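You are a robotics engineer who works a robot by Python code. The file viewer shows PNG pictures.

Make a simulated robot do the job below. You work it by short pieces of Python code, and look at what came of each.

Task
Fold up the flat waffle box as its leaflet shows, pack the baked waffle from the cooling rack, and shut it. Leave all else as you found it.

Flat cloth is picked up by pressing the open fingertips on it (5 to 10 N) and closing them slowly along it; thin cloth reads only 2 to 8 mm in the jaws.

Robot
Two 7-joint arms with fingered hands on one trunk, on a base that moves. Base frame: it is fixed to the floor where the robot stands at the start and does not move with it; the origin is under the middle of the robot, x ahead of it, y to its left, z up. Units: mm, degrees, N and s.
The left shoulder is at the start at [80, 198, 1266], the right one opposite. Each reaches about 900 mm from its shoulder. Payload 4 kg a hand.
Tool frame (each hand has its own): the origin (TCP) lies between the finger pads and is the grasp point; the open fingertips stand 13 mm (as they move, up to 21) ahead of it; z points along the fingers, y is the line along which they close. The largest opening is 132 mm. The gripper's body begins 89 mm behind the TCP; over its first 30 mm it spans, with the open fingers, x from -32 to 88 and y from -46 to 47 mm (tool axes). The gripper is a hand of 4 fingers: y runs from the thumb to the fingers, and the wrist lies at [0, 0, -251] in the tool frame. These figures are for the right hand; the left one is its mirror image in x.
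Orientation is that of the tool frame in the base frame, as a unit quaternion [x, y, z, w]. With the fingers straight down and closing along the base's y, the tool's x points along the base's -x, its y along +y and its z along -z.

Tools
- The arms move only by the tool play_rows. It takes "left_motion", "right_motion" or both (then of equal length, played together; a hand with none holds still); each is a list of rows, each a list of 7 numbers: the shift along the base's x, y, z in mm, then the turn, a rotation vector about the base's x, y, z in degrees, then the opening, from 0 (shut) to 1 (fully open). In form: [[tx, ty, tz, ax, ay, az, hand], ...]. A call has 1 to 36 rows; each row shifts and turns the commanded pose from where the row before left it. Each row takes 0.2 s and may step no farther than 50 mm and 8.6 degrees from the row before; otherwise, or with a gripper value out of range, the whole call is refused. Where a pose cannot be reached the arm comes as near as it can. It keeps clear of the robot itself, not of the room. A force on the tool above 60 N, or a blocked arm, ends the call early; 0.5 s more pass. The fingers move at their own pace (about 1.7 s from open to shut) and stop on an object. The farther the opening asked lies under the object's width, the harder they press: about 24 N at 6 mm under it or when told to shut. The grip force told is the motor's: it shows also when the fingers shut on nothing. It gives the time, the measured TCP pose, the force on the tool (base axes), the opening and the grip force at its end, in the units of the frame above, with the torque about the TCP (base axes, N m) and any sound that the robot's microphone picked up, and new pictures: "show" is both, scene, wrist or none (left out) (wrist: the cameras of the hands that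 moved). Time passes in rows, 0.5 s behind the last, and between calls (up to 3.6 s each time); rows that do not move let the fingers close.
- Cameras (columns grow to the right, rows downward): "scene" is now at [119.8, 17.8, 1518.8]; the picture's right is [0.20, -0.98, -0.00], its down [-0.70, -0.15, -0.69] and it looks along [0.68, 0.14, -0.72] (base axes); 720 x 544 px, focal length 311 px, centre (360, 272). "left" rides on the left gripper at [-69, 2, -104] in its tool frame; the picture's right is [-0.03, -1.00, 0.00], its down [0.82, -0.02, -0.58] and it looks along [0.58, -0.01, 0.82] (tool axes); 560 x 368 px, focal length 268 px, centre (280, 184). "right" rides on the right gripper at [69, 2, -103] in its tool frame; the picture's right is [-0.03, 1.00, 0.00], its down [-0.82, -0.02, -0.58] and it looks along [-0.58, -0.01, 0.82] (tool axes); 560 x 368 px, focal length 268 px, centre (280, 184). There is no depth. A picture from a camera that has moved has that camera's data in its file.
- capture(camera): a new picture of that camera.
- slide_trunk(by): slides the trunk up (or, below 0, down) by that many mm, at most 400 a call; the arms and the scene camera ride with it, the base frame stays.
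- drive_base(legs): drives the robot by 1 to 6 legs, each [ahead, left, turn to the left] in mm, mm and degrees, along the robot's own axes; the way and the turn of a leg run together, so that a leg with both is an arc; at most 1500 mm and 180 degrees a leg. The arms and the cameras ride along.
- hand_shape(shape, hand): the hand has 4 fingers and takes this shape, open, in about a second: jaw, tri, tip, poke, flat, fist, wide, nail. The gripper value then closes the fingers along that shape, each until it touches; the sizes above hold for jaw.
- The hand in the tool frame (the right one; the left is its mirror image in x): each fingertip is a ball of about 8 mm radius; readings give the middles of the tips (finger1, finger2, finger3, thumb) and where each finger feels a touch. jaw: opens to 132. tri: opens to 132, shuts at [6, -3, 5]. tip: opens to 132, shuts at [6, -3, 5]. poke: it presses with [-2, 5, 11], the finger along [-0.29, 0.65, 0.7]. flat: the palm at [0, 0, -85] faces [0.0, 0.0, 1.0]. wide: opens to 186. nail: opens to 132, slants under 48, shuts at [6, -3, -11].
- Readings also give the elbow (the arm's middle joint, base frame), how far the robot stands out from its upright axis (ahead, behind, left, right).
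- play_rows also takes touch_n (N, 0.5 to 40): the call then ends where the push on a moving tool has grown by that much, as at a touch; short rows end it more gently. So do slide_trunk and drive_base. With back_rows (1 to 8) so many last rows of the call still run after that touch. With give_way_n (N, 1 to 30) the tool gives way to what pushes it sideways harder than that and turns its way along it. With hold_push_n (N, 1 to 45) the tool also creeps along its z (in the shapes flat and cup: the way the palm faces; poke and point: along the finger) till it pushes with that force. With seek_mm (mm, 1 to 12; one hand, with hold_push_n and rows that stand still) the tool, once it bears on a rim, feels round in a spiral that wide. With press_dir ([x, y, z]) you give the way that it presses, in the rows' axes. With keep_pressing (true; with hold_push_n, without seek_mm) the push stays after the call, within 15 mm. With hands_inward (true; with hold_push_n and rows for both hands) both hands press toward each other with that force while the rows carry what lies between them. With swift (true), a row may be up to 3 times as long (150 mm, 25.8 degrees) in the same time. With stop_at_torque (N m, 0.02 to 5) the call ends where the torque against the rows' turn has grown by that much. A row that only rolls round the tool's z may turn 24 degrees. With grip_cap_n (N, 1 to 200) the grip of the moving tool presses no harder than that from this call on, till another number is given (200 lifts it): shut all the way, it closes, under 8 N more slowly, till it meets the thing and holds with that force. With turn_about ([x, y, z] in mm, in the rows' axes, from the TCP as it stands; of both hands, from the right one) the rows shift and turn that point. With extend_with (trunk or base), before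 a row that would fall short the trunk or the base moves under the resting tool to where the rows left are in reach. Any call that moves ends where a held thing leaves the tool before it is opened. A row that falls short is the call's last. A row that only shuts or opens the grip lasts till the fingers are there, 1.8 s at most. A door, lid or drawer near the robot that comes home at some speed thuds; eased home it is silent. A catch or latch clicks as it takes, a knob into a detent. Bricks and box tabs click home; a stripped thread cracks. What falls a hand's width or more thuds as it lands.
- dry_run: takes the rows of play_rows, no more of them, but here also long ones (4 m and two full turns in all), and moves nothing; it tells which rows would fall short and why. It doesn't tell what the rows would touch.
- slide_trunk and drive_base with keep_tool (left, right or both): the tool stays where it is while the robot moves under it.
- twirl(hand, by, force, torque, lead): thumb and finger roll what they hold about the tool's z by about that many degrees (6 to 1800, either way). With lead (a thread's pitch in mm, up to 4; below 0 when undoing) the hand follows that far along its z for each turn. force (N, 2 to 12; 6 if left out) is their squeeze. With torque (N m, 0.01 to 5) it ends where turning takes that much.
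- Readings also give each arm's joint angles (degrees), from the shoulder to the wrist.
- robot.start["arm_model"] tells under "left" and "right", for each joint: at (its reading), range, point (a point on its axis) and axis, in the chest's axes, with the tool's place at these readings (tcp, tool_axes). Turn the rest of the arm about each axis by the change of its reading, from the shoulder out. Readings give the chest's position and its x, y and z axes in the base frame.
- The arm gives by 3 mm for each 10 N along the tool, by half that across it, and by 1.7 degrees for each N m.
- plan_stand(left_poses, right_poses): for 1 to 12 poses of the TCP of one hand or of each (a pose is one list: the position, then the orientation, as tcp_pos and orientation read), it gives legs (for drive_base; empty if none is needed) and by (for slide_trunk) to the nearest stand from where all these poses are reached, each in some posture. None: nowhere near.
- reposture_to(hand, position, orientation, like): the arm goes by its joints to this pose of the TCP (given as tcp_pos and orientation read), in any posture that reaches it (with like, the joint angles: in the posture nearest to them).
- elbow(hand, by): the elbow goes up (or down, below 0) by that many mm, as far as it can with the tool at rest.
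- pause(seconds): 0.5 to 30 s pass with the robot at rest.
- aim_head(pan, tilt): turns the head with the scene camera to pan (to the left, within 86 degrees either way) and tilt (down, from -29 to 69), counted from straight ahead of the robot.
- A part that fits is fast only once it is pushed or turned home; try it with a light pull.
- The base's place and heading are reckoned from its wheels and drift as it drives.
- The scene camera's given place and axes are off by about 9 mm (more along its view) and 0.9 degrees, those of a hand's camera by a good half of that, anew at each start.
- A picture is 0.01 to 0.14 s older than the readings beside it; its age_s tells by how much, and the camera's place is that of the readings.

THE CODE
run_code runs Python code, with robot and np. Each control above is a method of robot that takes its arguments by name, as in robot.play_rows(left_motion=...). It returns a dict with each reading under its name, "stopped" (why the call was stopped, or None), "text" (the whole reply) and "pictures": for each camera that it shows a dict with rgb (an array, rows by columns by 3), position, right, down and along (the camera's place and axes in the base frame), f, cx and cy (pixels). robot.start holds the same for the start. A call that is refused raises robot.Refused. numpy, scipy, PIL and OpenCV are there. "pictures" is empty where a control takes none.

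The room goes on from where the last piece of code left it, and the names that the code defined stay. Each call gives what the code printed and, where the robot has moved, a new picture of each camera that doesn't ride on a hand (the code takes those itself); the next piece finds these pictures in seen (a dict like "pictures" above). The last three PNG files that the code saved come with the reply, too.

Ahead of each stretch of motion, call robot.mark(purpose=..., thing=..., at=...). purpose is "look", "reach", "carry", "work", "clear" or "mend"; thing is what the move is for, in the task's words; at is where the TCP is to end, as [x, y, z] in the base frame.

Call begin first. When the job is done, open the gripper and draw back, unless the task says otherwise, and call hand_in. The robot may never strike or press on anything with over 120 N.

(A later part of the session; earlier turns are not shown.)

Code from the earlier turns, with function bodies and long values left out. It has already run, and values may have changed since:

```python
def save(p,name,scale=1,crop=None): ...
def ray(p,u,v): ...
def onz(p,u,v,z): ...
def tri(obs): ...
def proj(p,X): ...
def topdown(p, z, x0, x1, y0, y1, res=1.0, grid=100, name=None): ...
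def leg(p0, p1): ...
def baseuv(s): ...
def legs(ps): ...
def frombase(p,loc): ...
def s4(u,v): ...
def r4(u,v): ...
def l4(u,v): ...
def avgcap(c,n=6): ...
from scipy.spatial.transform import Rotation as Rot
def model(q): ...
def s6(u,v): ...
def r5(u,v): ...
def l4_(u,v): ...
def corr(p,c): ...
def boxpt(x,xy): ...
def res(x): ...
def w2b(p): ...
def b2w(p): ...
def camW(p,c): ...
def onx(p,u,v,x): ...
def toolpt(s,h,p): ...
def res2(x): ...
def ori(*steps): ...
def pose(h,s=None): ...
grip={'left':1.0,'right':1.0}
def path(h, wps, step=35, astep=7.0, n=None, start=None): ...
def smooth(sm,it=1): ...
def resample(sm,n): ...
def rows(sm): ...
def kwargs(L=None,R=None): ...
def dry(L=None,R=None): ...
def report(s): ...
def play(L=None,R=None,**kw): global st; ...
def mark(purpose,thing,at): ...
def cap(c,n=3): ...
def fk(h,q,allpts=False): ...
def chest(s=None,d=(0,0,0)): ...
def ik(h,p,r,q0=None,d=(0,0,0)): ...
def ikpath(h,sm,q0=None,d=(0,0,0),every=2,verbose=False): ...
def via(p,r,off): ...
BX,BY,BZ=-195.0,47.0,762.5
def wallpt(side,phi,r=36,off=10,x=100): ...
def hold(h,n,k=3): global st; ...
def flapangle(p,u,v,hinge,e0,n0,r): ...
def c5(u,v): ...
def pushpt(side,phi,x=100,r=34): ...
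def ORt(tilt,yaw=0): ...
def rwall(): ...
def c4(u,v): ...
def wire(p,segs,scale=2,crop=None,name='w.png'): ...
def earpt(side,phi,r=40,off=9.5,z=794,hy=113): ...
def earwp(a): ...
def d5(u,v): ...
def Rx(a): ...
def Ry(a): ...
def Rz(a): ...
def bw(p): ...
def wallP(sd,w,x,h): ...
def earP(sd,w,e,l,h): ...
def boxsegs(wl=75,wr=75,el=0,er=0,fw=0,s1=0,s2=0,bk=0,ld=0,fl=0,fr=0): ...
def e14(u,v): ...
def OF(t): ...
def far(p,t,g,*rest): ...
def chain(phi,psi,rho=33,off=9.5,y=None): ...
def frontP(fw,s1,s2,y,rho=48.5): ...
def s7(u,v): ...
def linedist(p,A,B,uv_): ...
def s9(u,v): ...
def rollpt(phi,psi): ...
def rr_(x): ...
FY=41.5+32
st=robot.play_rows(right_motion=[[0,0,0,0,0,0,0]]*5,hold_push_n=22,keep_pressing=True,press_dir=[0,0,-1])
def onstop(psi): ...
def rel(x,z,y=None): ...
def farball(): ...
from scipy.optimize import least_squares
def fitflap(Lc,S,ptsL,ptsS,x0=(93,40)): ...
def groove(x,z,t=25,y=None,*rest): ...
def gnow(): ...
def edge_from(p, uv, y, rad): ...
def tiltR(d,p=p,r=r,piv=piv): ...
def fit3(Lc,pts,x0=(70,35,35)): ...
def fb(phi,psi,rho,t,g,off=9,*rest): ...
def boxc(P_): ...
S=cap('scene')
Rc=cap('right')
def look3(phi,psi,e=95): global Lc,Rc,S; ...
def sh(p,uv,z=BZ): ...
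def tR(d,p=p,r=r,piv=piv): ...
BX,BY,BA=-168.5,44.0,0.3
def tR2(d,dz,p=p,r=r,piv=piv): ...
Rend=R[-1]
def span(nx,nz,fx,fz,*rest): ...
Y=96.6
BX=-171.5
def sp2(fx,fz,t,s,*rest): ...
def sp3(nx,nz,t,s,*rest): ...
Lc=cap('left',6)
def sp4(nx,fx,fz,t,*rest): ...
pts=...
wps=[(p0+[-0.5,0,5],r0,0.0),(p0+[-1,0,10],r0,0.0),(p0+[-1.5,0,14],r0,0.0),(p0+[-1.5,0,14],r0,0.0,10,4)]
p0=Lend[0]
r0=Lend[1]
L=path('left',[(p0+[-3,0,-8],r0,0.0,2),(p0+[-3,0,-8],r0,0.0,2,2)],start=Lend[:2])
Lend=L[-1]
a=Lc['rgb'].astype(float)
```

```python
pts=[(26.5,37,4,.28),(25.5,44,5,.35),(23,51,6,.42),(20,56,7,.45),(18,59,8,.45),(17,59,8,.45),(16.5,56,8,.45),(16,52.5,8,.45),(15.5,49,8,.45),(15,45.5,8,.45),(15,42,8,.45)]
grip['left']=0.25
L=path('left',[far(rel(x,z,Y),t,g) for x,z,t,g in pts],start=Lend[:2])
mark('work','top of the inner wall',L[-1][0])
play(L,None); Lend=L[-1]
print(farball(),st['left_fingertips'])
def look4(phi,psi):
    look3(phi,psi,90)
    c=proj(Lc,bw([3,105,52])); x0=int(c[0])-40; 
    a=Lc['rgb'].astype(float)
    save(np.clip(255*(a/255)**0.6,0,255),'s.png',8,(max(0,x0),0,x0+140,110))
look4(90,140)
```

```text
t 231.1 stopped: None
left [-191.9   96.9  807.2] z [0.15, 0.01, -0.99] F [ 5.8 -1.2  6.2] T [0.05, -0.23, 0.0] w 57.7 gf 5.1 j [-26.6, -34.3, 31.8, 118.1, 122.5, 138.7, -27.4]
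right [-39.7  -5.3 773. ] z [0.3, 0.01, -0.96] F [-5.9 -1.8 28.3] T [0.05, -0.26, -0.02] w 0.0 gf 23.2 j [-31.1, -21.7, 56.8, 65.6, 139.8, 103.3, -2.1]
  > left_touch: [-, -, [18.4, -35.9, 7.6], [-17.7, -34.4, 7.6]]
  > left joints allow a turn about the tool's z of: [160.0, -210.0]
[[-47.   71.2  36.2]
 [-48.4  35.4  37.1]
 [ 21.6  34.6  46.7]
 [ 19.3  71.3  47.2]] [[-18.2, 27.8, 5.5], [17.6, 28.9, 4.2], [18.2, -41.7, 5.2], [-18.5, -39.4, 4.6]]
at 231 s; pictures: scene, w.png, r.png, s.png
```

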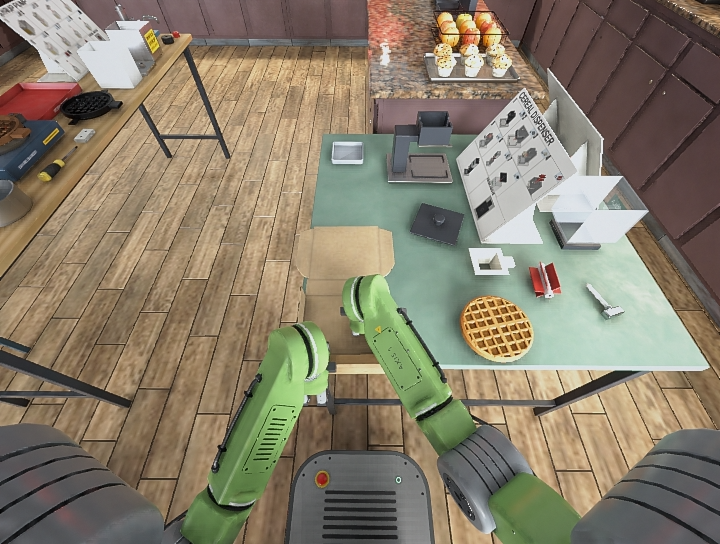

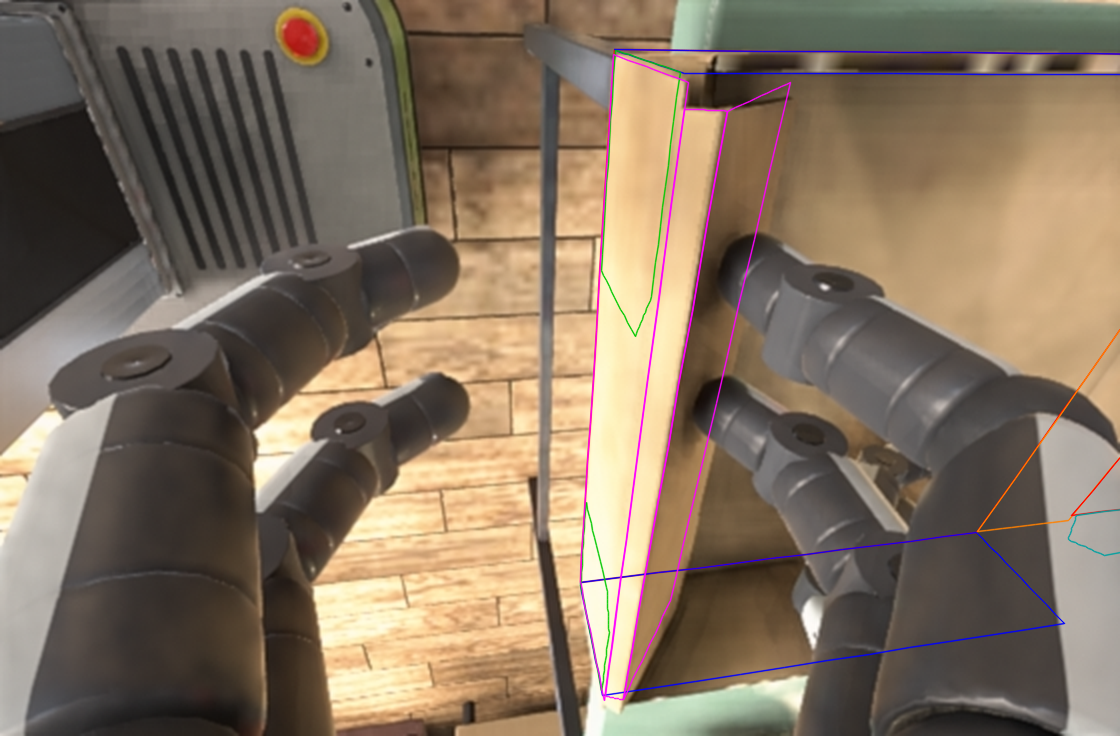

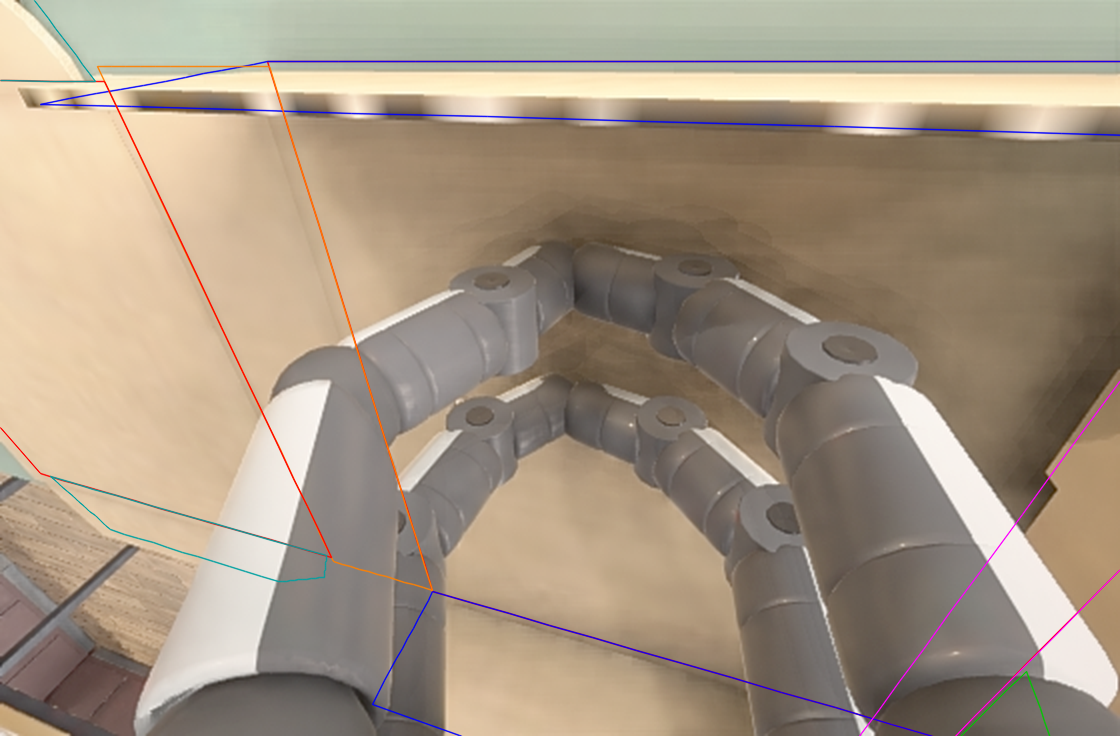

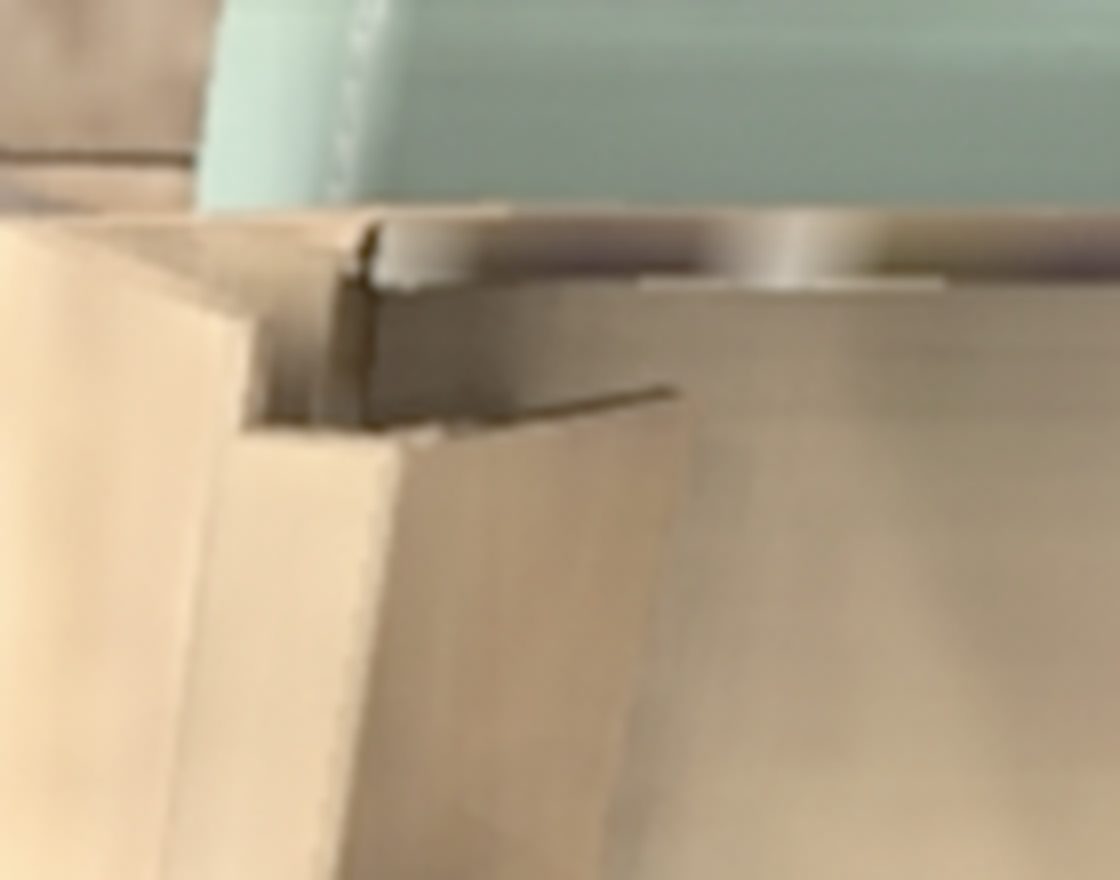

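```python
pts=[(14.5,39),(14,36),(13.5,33),(13,30),(12.5,27),(12,24.5)]
L=path('left',[far(rel(x,z,Y),8,0.45) for x,z in pts],start=Lend[:2])
mark('work','inner wall of the waffle box',L[-1][0])
play(L,None); Lend=L[-1]
print(farball(),st['left_fingertips'])
look4(90,165)
```

```text
t 232.7 stopped: None
left [-190.9   96.4  794.7] z [0.17, 0.01, -0.99] F [12.2  2.2 17.7] T [0.06, -0.63, 0.04] w 59.0 gf 6.0 j [-27.4, -33.5, 28.0, 119.0, 126.0, 133.0, -22.6]
right [-39.7  -5.3 773. ] z [0.3, 0.01, -0.96] F [-4.8 -1.3 27.8] T [0.03, -0.24, 0.04] w 0.0 gf 23.9 j [-31.1, -21.6, 56.8, 65.6, 139.8, 103.3, -2.0]
  > left_touch: [-, -, [18.0, -36.4, 6.6], [-19.5, -36.9, 6.5]]
  > left joints allow a turn about the tool's z of: [160.0, -200.0]
[[-44.7  70.8  24.8]
 [-43.9  34.1  25.2]
 [ 24.   34.9  36.2]
 [ 22.4  71.   35.9]] [[-18.3, 26.4, 4.1], [18.4, 25.5, 3.6], [17.5, -43.3, 4.3], [-18.6, -41.6, 4.6]]
at 233 s; pictures: scene, w.png, r.png, s.png
```

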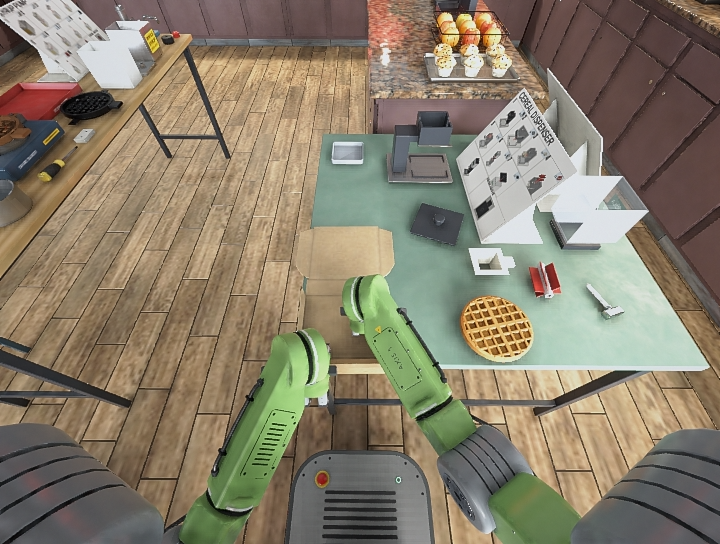

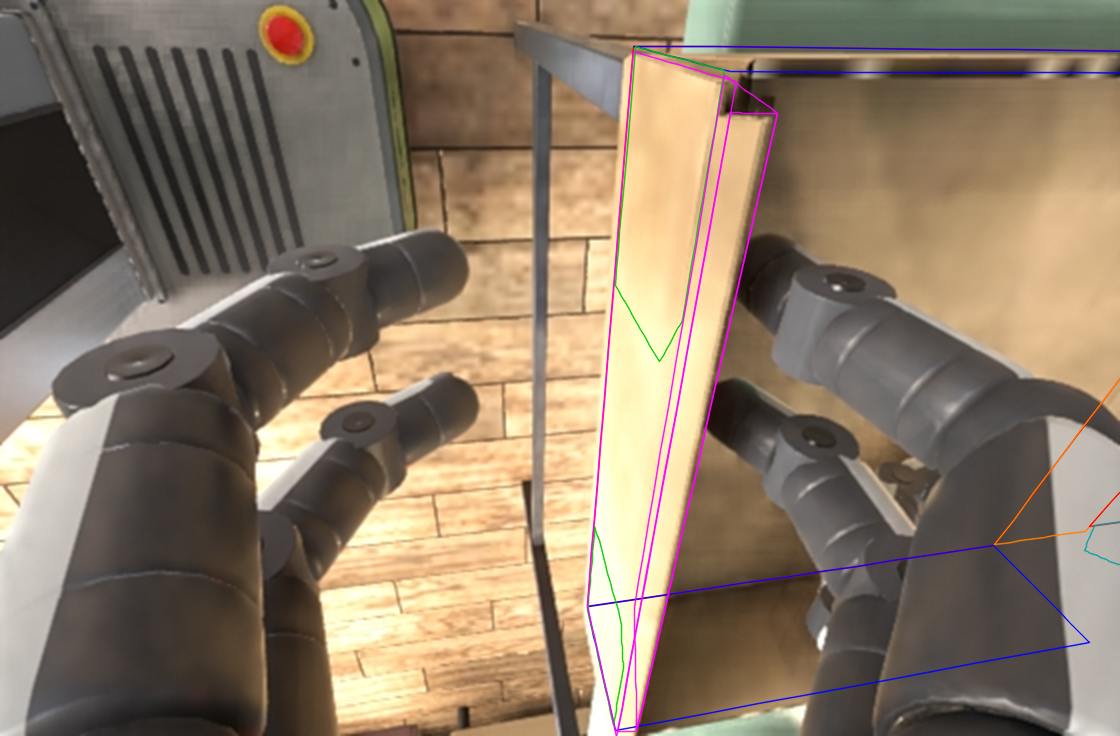

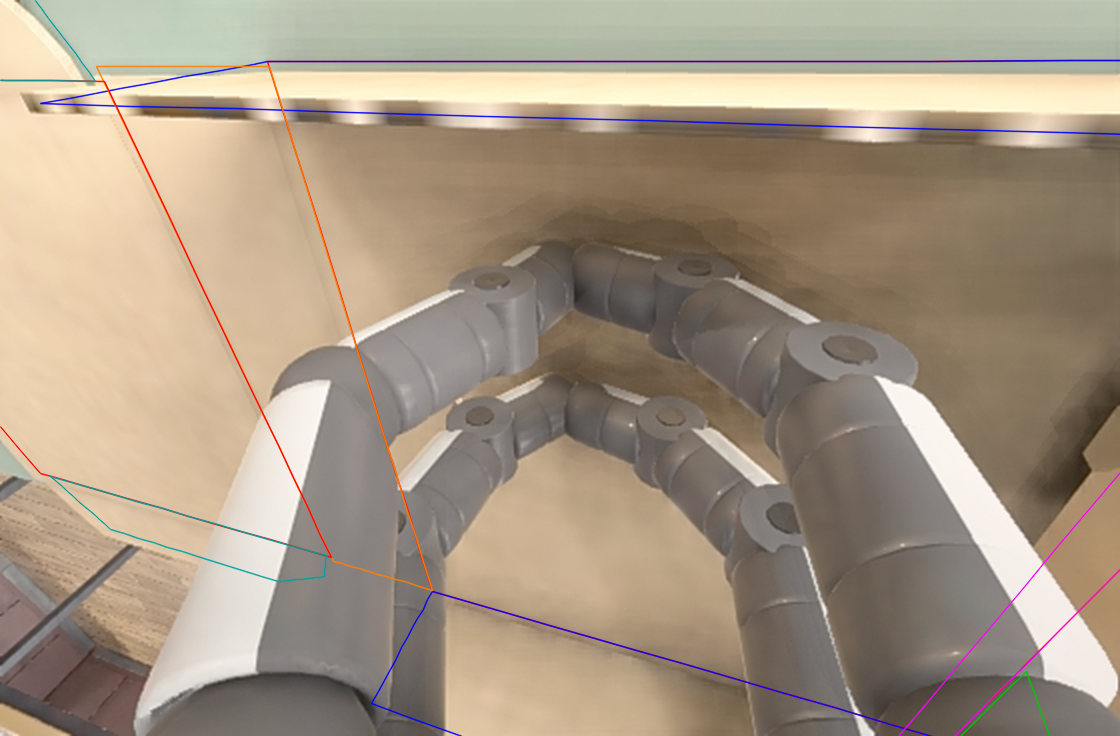

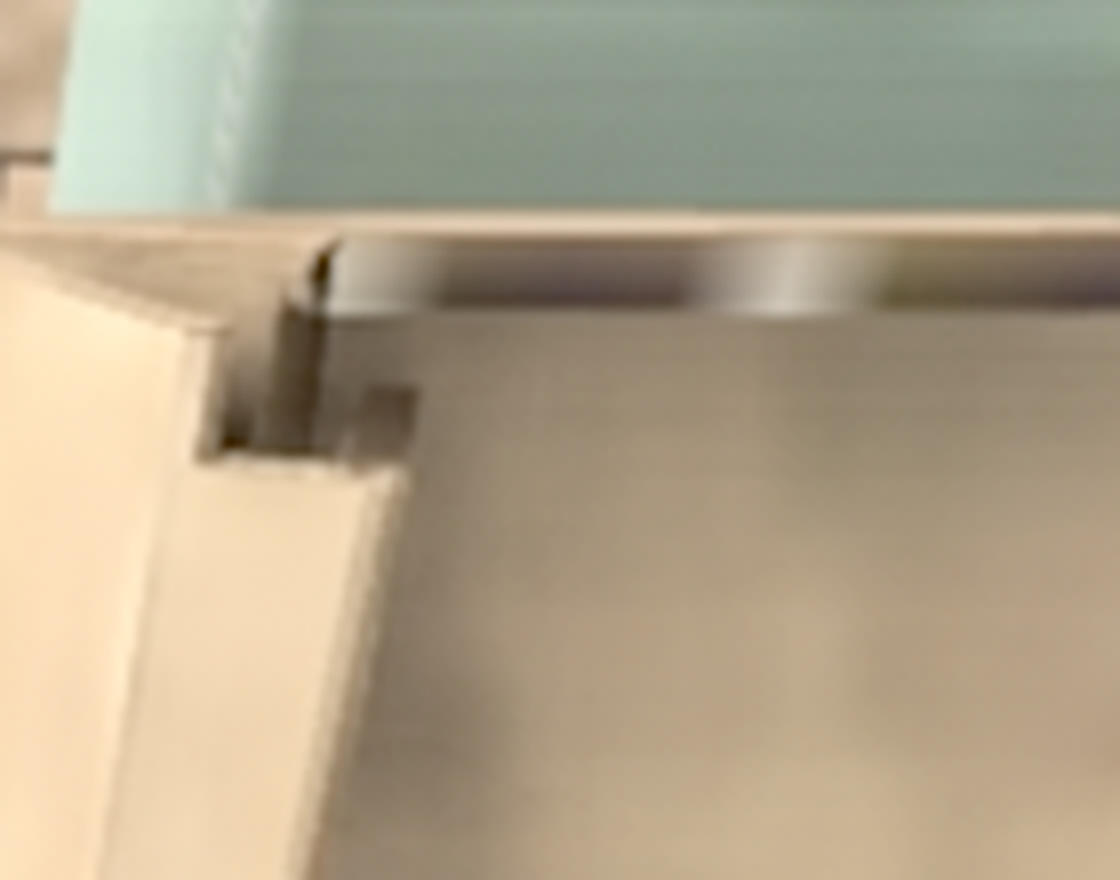

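```python
pts=[(16,25.5),(20,25),(23,23),(22,21),(18.5,20.5),(15,20.5),(11.5,20.5),(8.5,20.5),(6,20.5),(6,20.5)]
L=path('left',[far(rel(x,z,Y),8,0.45) for x,z in pts],start=Lend[:2])
mark('work','inner wall of the waffle box',L[-1][0])
play(L,None); Lend=L[-1]
print(farball(),st['left_fingertips'])
look4(90,178)
```

```text
t 235.2 stopped: None
left [-197.1   94.8  787.9] z [0.16, 0.0, -0.99] F [12.1 -6.8  9.8] T [-0.01, -0.27, -0.07] w 40.2 gf 3.5 j [-28.0, -33.8, 26.6, 119.3, 127.6, 131.2, -20.6]
right [-40.   -3.  774.8] z [0.29, 0.02, -0.96] F [-6.3  6.3 26.3] T [0.03, -0.16, 0.05] w 0.0 gf 24.0 j [-31.4, -21.5, 56.9, 65.4, 139.8, 103.5, -2.0]
  > left_touch: [-, -, [19.6, -26.5, 6.9], [-17.9, -24.2, 4.9]]
  > left joints allow a turn about the tool's z of: [160.0, -200.0]
[[-39.2  68.9  22.6]
 [-40.4  33.3  22.3]
 [  7.7  33.2  26.7]
 [  5.   68.9  27.2]] [[-18.0, 14.1, 1.6], [17.6, 15.2, 1.7], [17.5, -33.0, 5.0], [-18.2, -30.3, 4.1]]
at 235 s; pictures: scene, w.png, r.png, s.png
```

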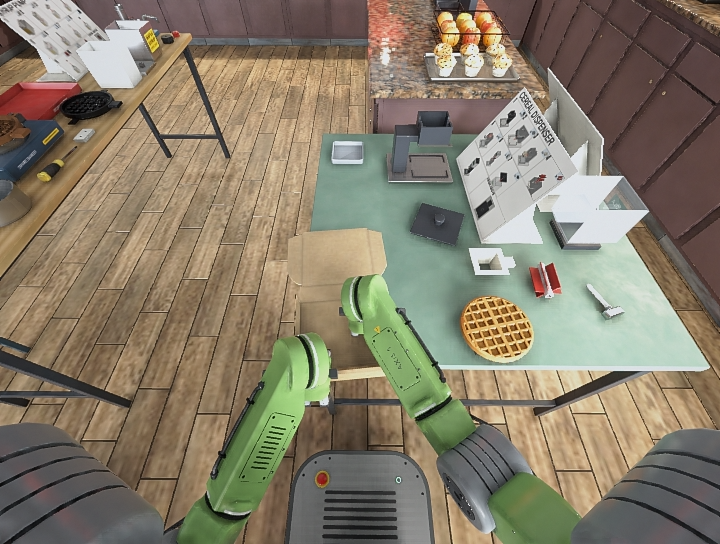

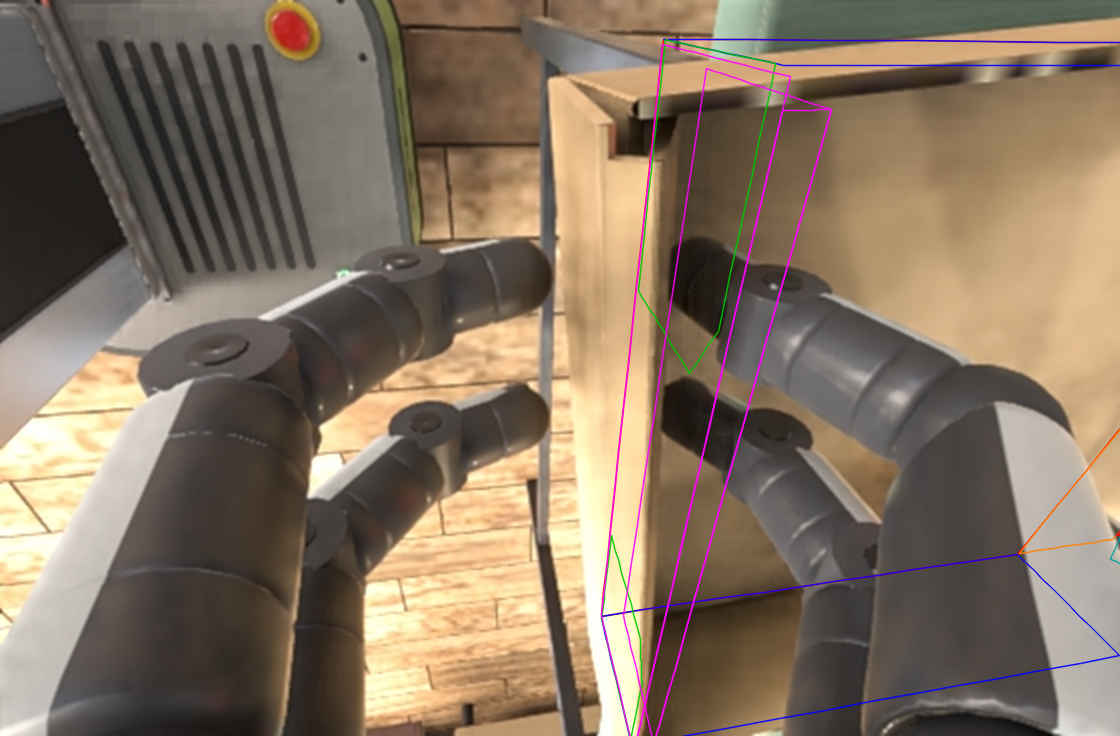

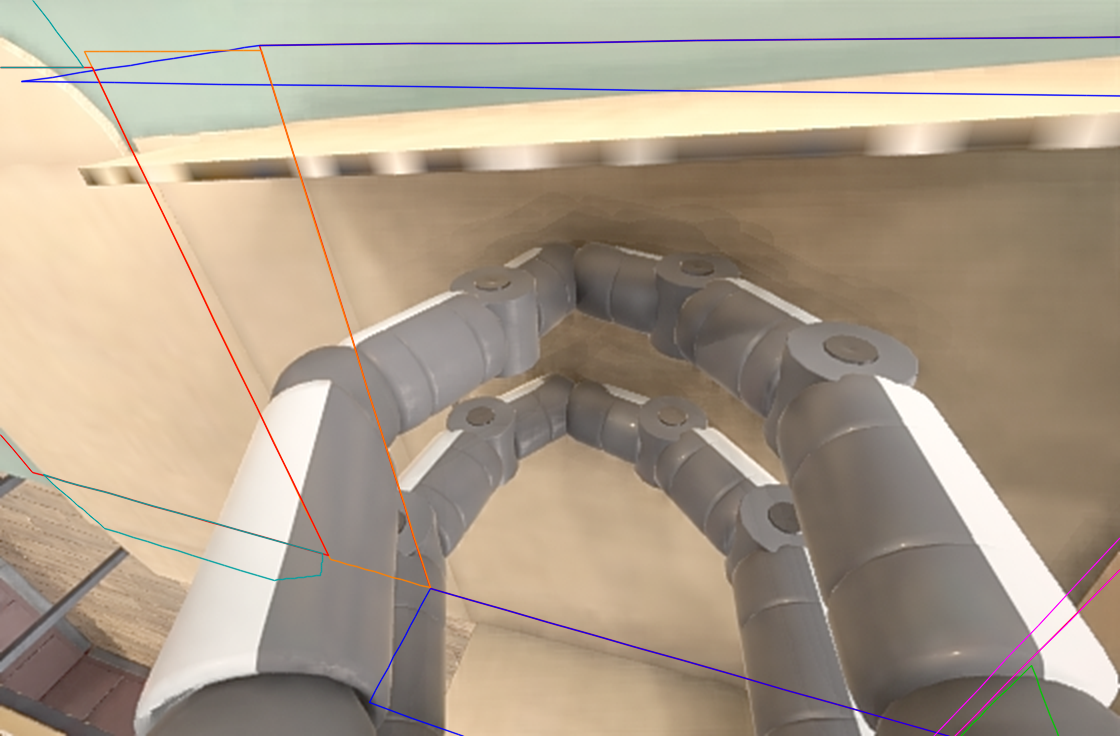

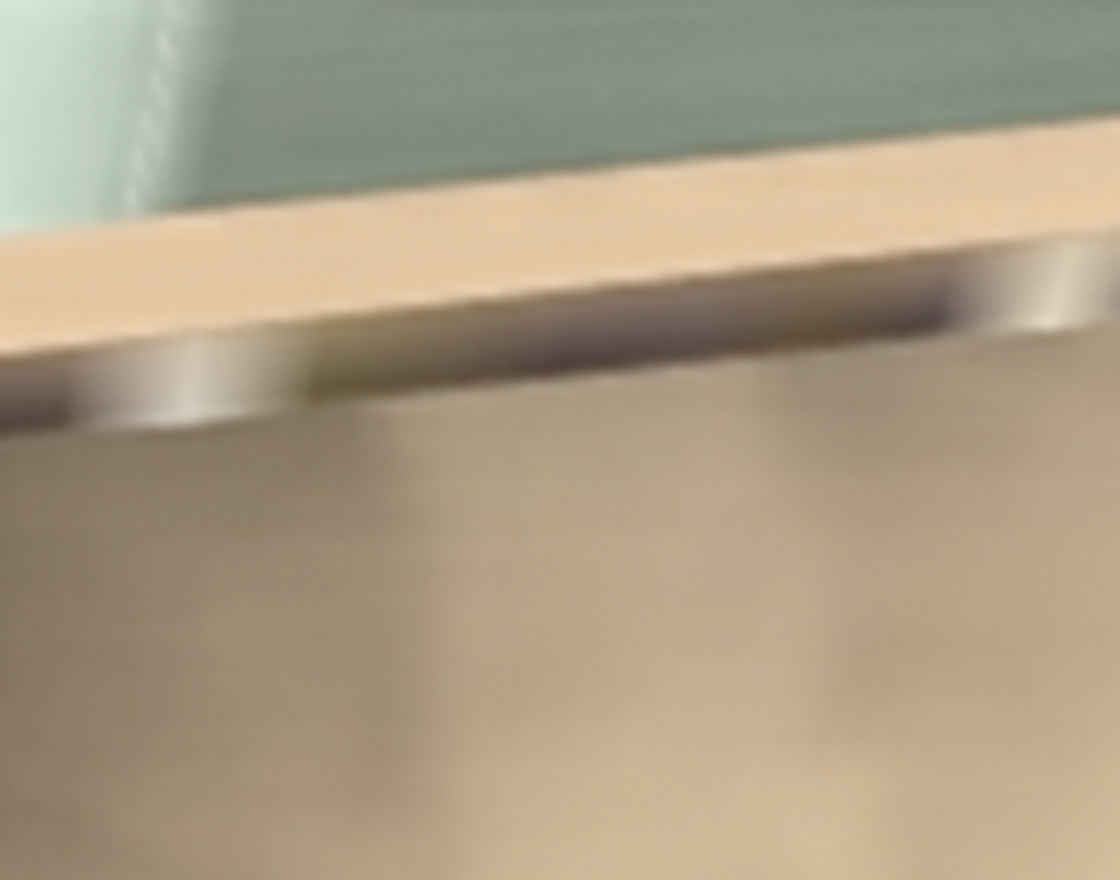

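```python
BX0,BY0,BA0=BX,BY,BA
def fitbox(obs,x0):
    global BX,BY,BA
    def res(v):
        global BX,BY,BA
        BX,BY,BA=v; r=[]
        for p_,P_,uv,w in obs: r+=list(w*(proj(p_,bw(P_))-np.array(uv)))
        return r
    o=least_squares(res,x0); BX,BY,BA=o.x; print(o.x,np.round(o.fun,1))
save(S,'s0.png',6,(275,215,405,400))
fitbox([(Lc,[-1.5,110,-1],(276,39),1),(Rc,[214,-109,1.5],(143,63),0.5)],(BX,BY,5))
H0=np.array([BX,FY,BZ-1])
wire(S,boxsegs(90,90,90,90,90,80,80),6,(275,215,405,400),'s.png')
wire(Lc,boxsegs(90,90,90,90,90,80,80),2,None,'w.png')
```

```text
[-181.8   36.     6.6] [-1.7 -1.2 -4.8 -1.4]
at 235 s; pictures: s0.png, s.png, w.png
```

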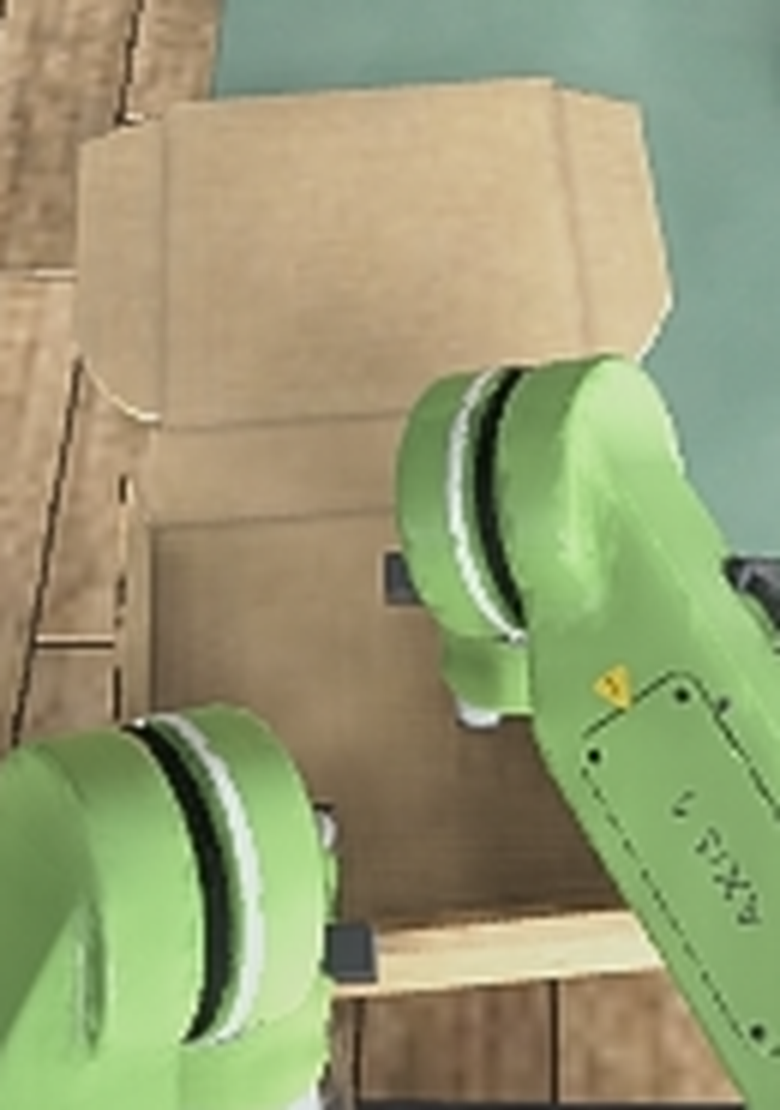

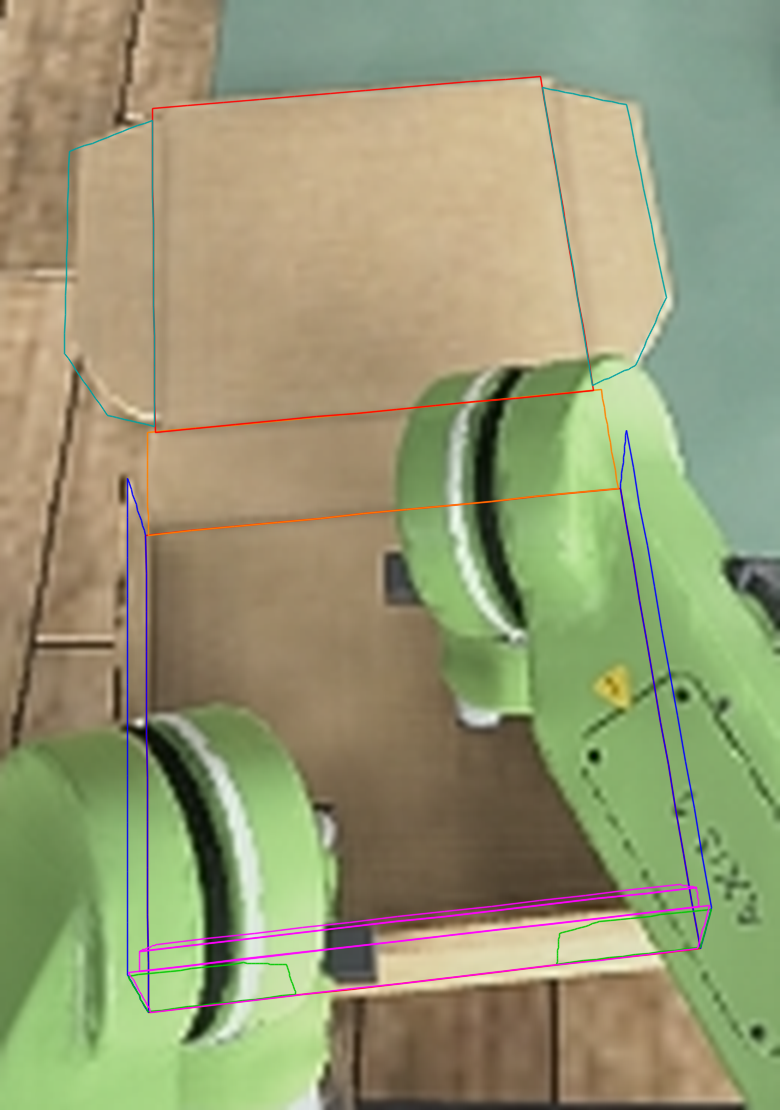

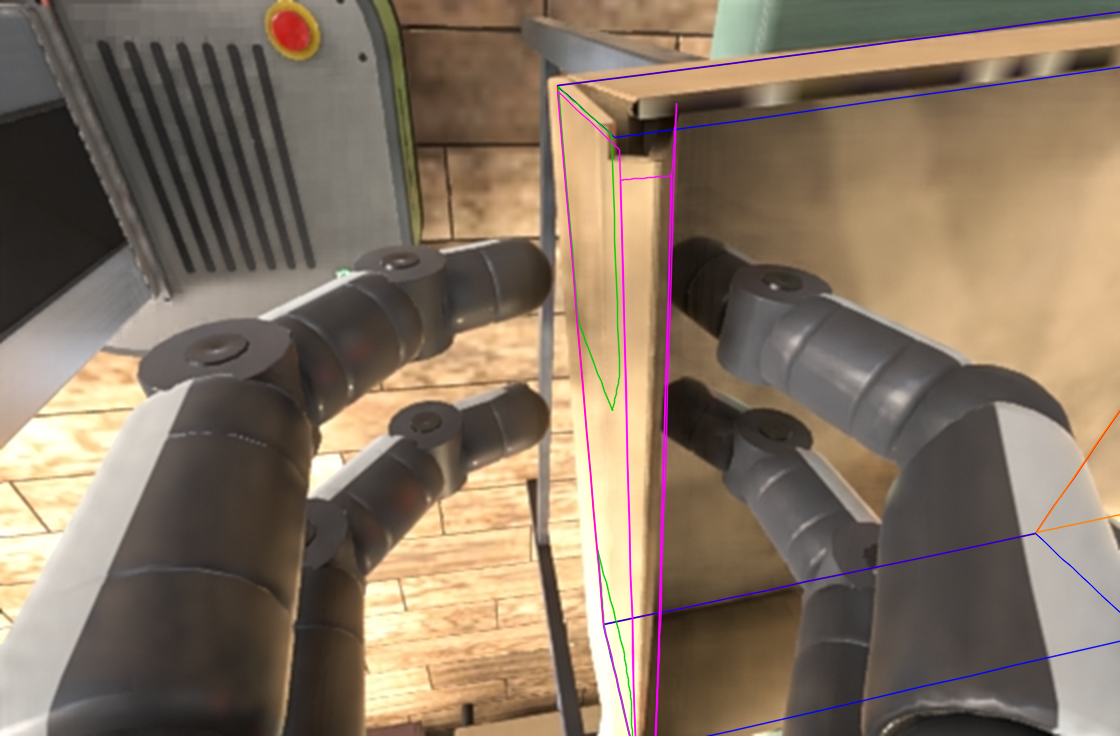

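```python
BX,BY,BA=-181.5,37.0,5.7
def OB(t): return Rot.from_euler('z',BA,degrees=True)*OF(t)
def farball():
    p,r=pose('left'); ft=np.array(st['left_fingertips'])
    return np.array([boxc(p+r.apply(f)) for f in ft])
print(farball(),boxc(pose('left')[0]),boxc(Lend[0]))
grip['left']=0.32
wps=[(bw([-9,58,23]),OF(7),0.3),(bw([-4,58,23]),OB(5),0.27),(bw([1,58,22]),OB(3.5),0.22),(bw([5,58,21]),OB(2),0.12),(bw([6.5,58,21]),OB(2),0.0),(bw([6.5,58,21]),OB(2),0.0,10,7)]
L=path('left',wps,start=Lend[:2])
mark('work','inner wall of the waffle box',L[-1][0])
play(L,None); Lend=L[-1]
print(farball(),st['left_fingertips'])
look4(90,178)
```

```text
[[-21.5  78.4  22.6]
 [-26.2  43.1  22.3]
 [ 21.6  38.3  26.7]
 [ 22.5  74.1  27.2]] [-9.8 59.1 26.4] [-16.   61.5  20.2]
t 237.7 stopped: None
left [-186.2   95.4  788.1] z [0.04, 0.0, -1.0] F [-12.5  -1.6  11.4] T [-0.08, -0.07, -0.27] w 27.2 gf 23.9 j [-23.2, -29.5, 32.3, 109.8, 122.2, 143.9, -27.8]
right [-40.   -5.1 773.9] z [0.3, 0.02, -0.95] F [-0.   3.2 24.6] T [0.1, -0.25, -0.02] w 0.0 gf 24.2 j [-31.0, -21.2, 56.5, 65.3, 140.1, 102.8, -1.8]
  > left_mean force: [-2.36, -12.69, 11.34]
  > left_touch: [[-18.4, 1.4, -0.5], [18.7, 3.1, -0.2], [17.9, -13.8, 4.5], [-18.4, -13.5, 3.9]]
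  > right_mean force: [-2.72, 1.62, 23.81]
  > left joints allow a turn about the tool's z of: [160.0, -210.0]
[[-5.8 76.9 26.1]
 [-5.7 40.  26.6]
 [18.8 40.3 24.3]
 [20.4 76.7 24.7]] [[-18.3, 7.0, 0.2], [18.6, 6.8, -0.2], [18.2, -17.6, 3.0], [-18.2, -19.1, 2.6]]
at 238 s; pictures: scene, w.png, r.png, s.png
```

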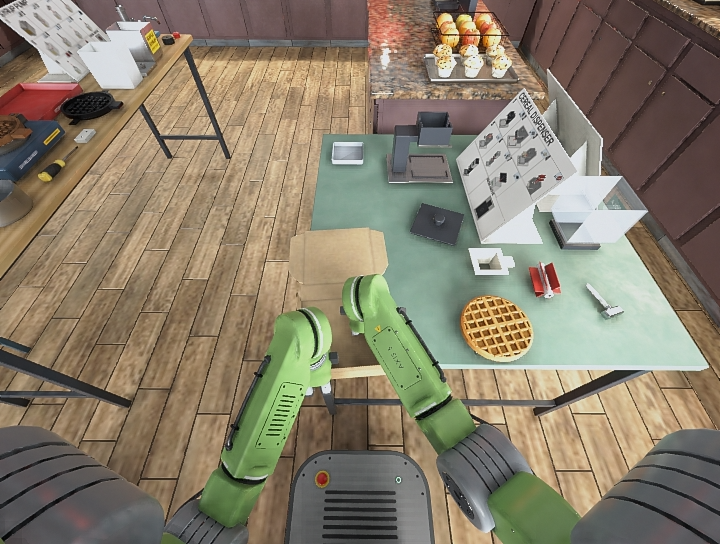

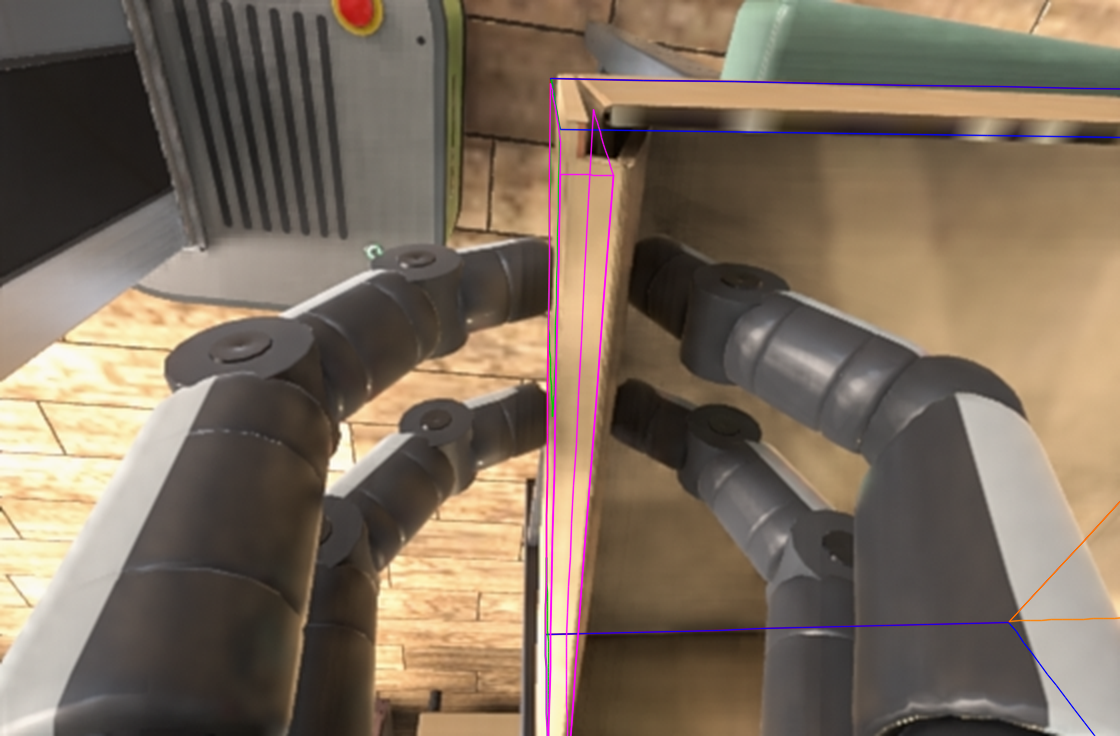

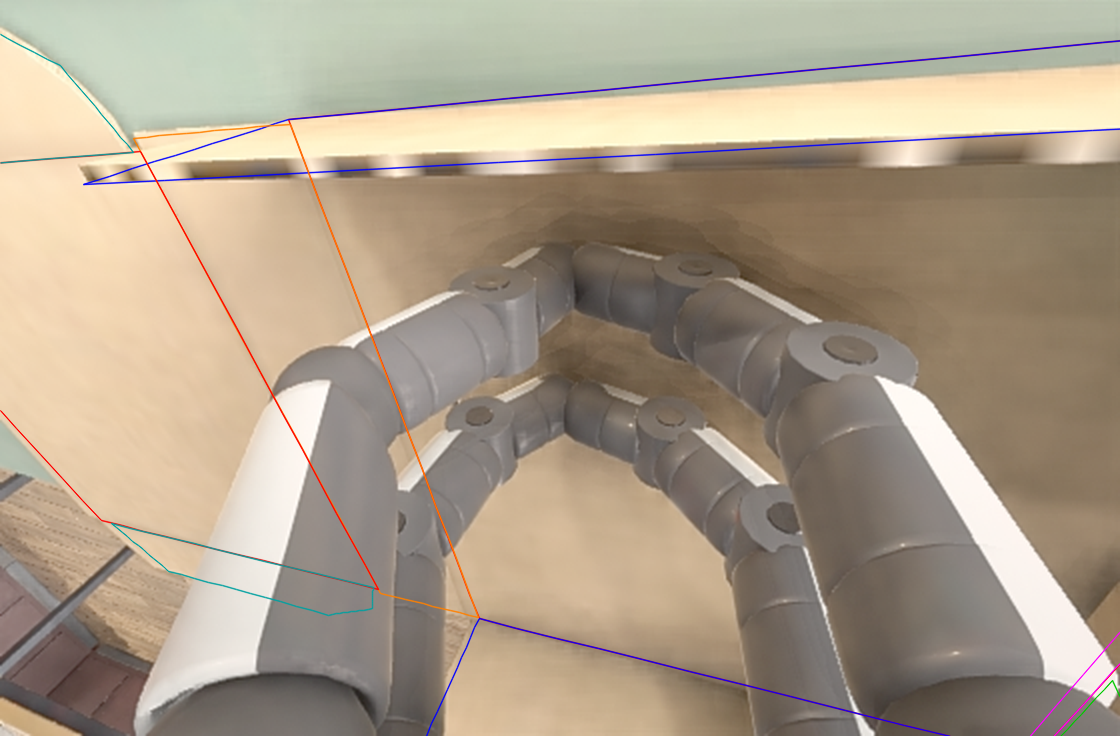

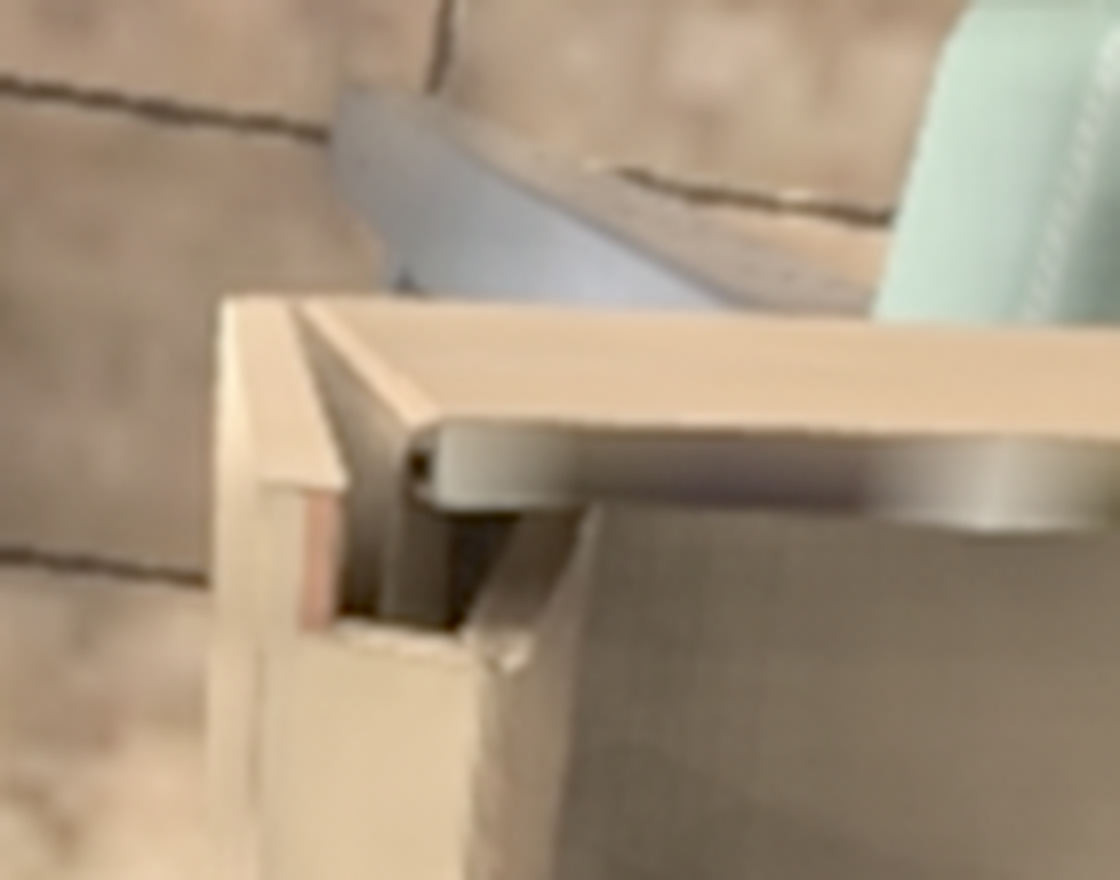

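```python
c=proj(Lc,bw([3,105,52])); x0=int(c[0])-40; print(x0, boxc(Lc['position']))
def z8(u,v,z): return sh(Lc,(x0+u/8,v/8),BZ-1+z).tolist()
print('front wall bottom outer',z8(222,297,-1.5),' top inner',z8(347,487,52),'top outer',z8(260,487,52))
print('inner wall bottom, inside face',[z8(600,510,z) for z in (2,5,10)],' top',z8(530,655,53),z8(470,640,53))
print('ear',z8(385,600,50),z8(447,600,50))
print(st['text'])
```

```text
251 [ -3.2 122.7 124.6]
front wall bottom outer [1.4, 108.6, -1.5]  top inner [3.5, 109.4, 52.0] top outer [0.7, 109.4, 52.0]
inner wall bottom, inside face [[21.7, 99.3, 2.0], [21.1, 99.9, 5.0], [20.1, 100.8, 10.0]]  top [9.6, 104.6, 53.0] [7.6, 105.1, 53.0]
ear [5.1, 105.6, 50.0] [7.2, 105.6, 50.0]
time: 237.7
left_tcp_pos: [525.5, -154.4, 788.1]
left_orientation: [0.996, -0.085, 0.003, -0.019]
left_force: [-1.8, -12.5, 11.4]
left_mean force: [-2.36, -12.69, 11.34]
left_torque: [0.05, -0.1, -0.27]
left_grip_width: 27.2
left_grasp_force: 23.9
left_shape: jaw
left_fingertips: [[-18.3, 7.0, 0.2], [18.6, 6.8, -0.2], [18.2, -17.6, 3.0], [-18.2, -19.1, 2.6]]
left_touch: [[-18.4, 1.4, -0.5], [18.7, 3.1, -0.2], [17.9, -13.8, 4.5], [-18.4, -13.5, 3.9]]
left_joint angles: [-23.2, -29.5, 32.3, 109.8, 122.2, 143.9, -27.8]
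left_elbow: [338.0, -388.3, 952.8]
right_tcp_pos: [661.0, -39.8, 773.9]
right_orientation: [0.979, -0.134, 0.011, -0.151]
right_force: [-3.1, 0.8, 24.6]
right_mean force: [-2.72, 1.62, 23.81]
right_torque: [0.27, 0.03, -0.02]
right_grip_width: 0.0
right_grasp_force: 24.2
right_shape: jaw
right_fingertips: [[17.8, 1.4, 2.7], [-17.8, 0.1, 1.6], [-17.6, -8.2, 5.1], [18.1, -6.3, 5.3]]
right_joint angles: [-31.0, -21.2, 56.5, 65.3, 140.1, 102.8, -1.8]
right_elbow: [726.0, -403.4, 992.9]
left joints allow a turn about the tool's z of: [160.0, -210.0]
trunk travel left (down, up): [-671.0, 169.0]
robot x, y, heading: [527.3, -493.2, 74.0]
stands out: [510.0, 275.0, 303.0, 307.0]
chest position: [528.5, -493.9, 1264.8]
chest axes: [[0.2762, 0.9611, 0.0038], [-0.9611, 0.2762, -0.0003], [-0.0013, -0.0036, 1.0]]
head pan, tilt: [0.0, 55.0]
at 238 s; pictures: none, as the robot has not moved
```

```python
pl,rl=pose('left'); pr,rr=pose('right')
Rc_=(Rend[0],Rend[1])
tgtL=np.array([-130.5,104.5,pl[2]+2.5])
L=path('left',[(pl+[-1,0,0.5],OB(2),0.0,3),(pl+[-1,0,1],OB(2),0.0,3,4),(pl+[8,2,2.5],Rot.from_euler('z',4.7,degrees=True)*OF(2),0.0,6),(tgtL,OF(2),0.0,9),(tgtL-[0,0,2],OF(2),0.0,9,2)],start=Lend[:2])
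n=len(L)-1; print(n)
R=path('right',[(Rc_[0],Rc_[1],0.0,30,2),(Rc_[0]+[0,0,16],Rc_[1],0.0,8),(Rc_[0]+[-12,-2,60],OF(13),0.1,16),(np.array([-90,-14,850]),OF(6),0.3,16),(np.array([-122,-16,842]),OF(2),0.38,11),(np.array([-124,-16,838]),OF(2),0.38,12)],start=Rc_)
print(len(R)-1)
dry(L,R)
```

```text
17
15
every row is in reach
left fingertips at the last pose, as now bent (base frame): [[512.0, -101.0, 790.0], [546.0, -110.0, 790.0], [553.0, -86.0, 788.0], [518.0, -75.0, 788.0]]
right fingertips at the last pose, as now bent (base frame): [[667.0, -131.0, 832.0], [633.0, -120.0, 833.0], [635.0, -112.0, 830.0], [669.0, -122.0, 830.0]]
at 238 s; pictures: scene
```

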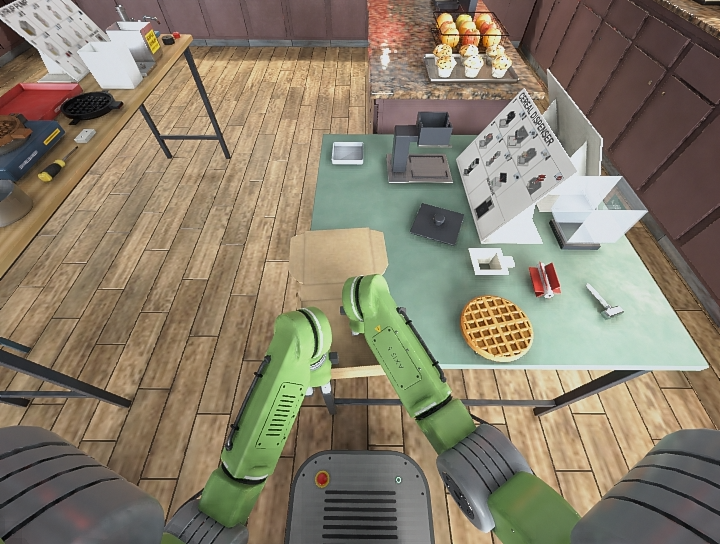

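```python
mark('carry','waffle box',L[-1][0])
play(L,R); Lend=L[-1]; Rend=R[-1]
BX,BY,BA=-135,46,0
print(farball(),st['left_fingertips'])
look3(90,166,90)
wire(S,boxsegs(90,90,90,90,90,80,80),6,(275,200,405,385),'s.png')
```

```text
t 242.3 stopped: None
left [-131.5  105.   791. ] z [0.03, -0.0, -1.0] F [ 0.8 -0.1  0. ] T [-0.0, -0.06, 0.0] w 25.7 gf 23.5 j [-17.4, -23.2, 36.1, 100.5, 121.3, 145.4, -39.7]
right [-123.7  -18.6  835.4] z [0.04, -0.01, -1.0] F [-0.4  0.8 -0.5] T [-0.02, -0.01, 0.02] w 49.8 gf 0.0 j [-31.9, -33.8, 76.2, 66.0, 127.6, 135.8, -20.0]
  > left_touch: [[-18.3, 0.8, 1.1], [18.2, 0.7, -0.1], [17.3, -13.8, 3.7], [-17.8, -14.1, 4.1]]
  > left joints allow a turn about the tool's z of: [150.0, -220.0]
  > right joints allow a turn about the tool's z of: [210.0, -160.0]
[[-2.5 77.4 30.3]
 [-2.5 40.7 29.4]
 [22.6 41.  26.9]
 [22.6 77.3 27.5]] [[-18.5, 5.9, -1.0], [18.2, 6.2, -0.1], [18.1, -18.8, 3.2], [-18.2, -19.1, 2.6]]
at 242 s; pictures: scene, w.png, r.png, s.png
```

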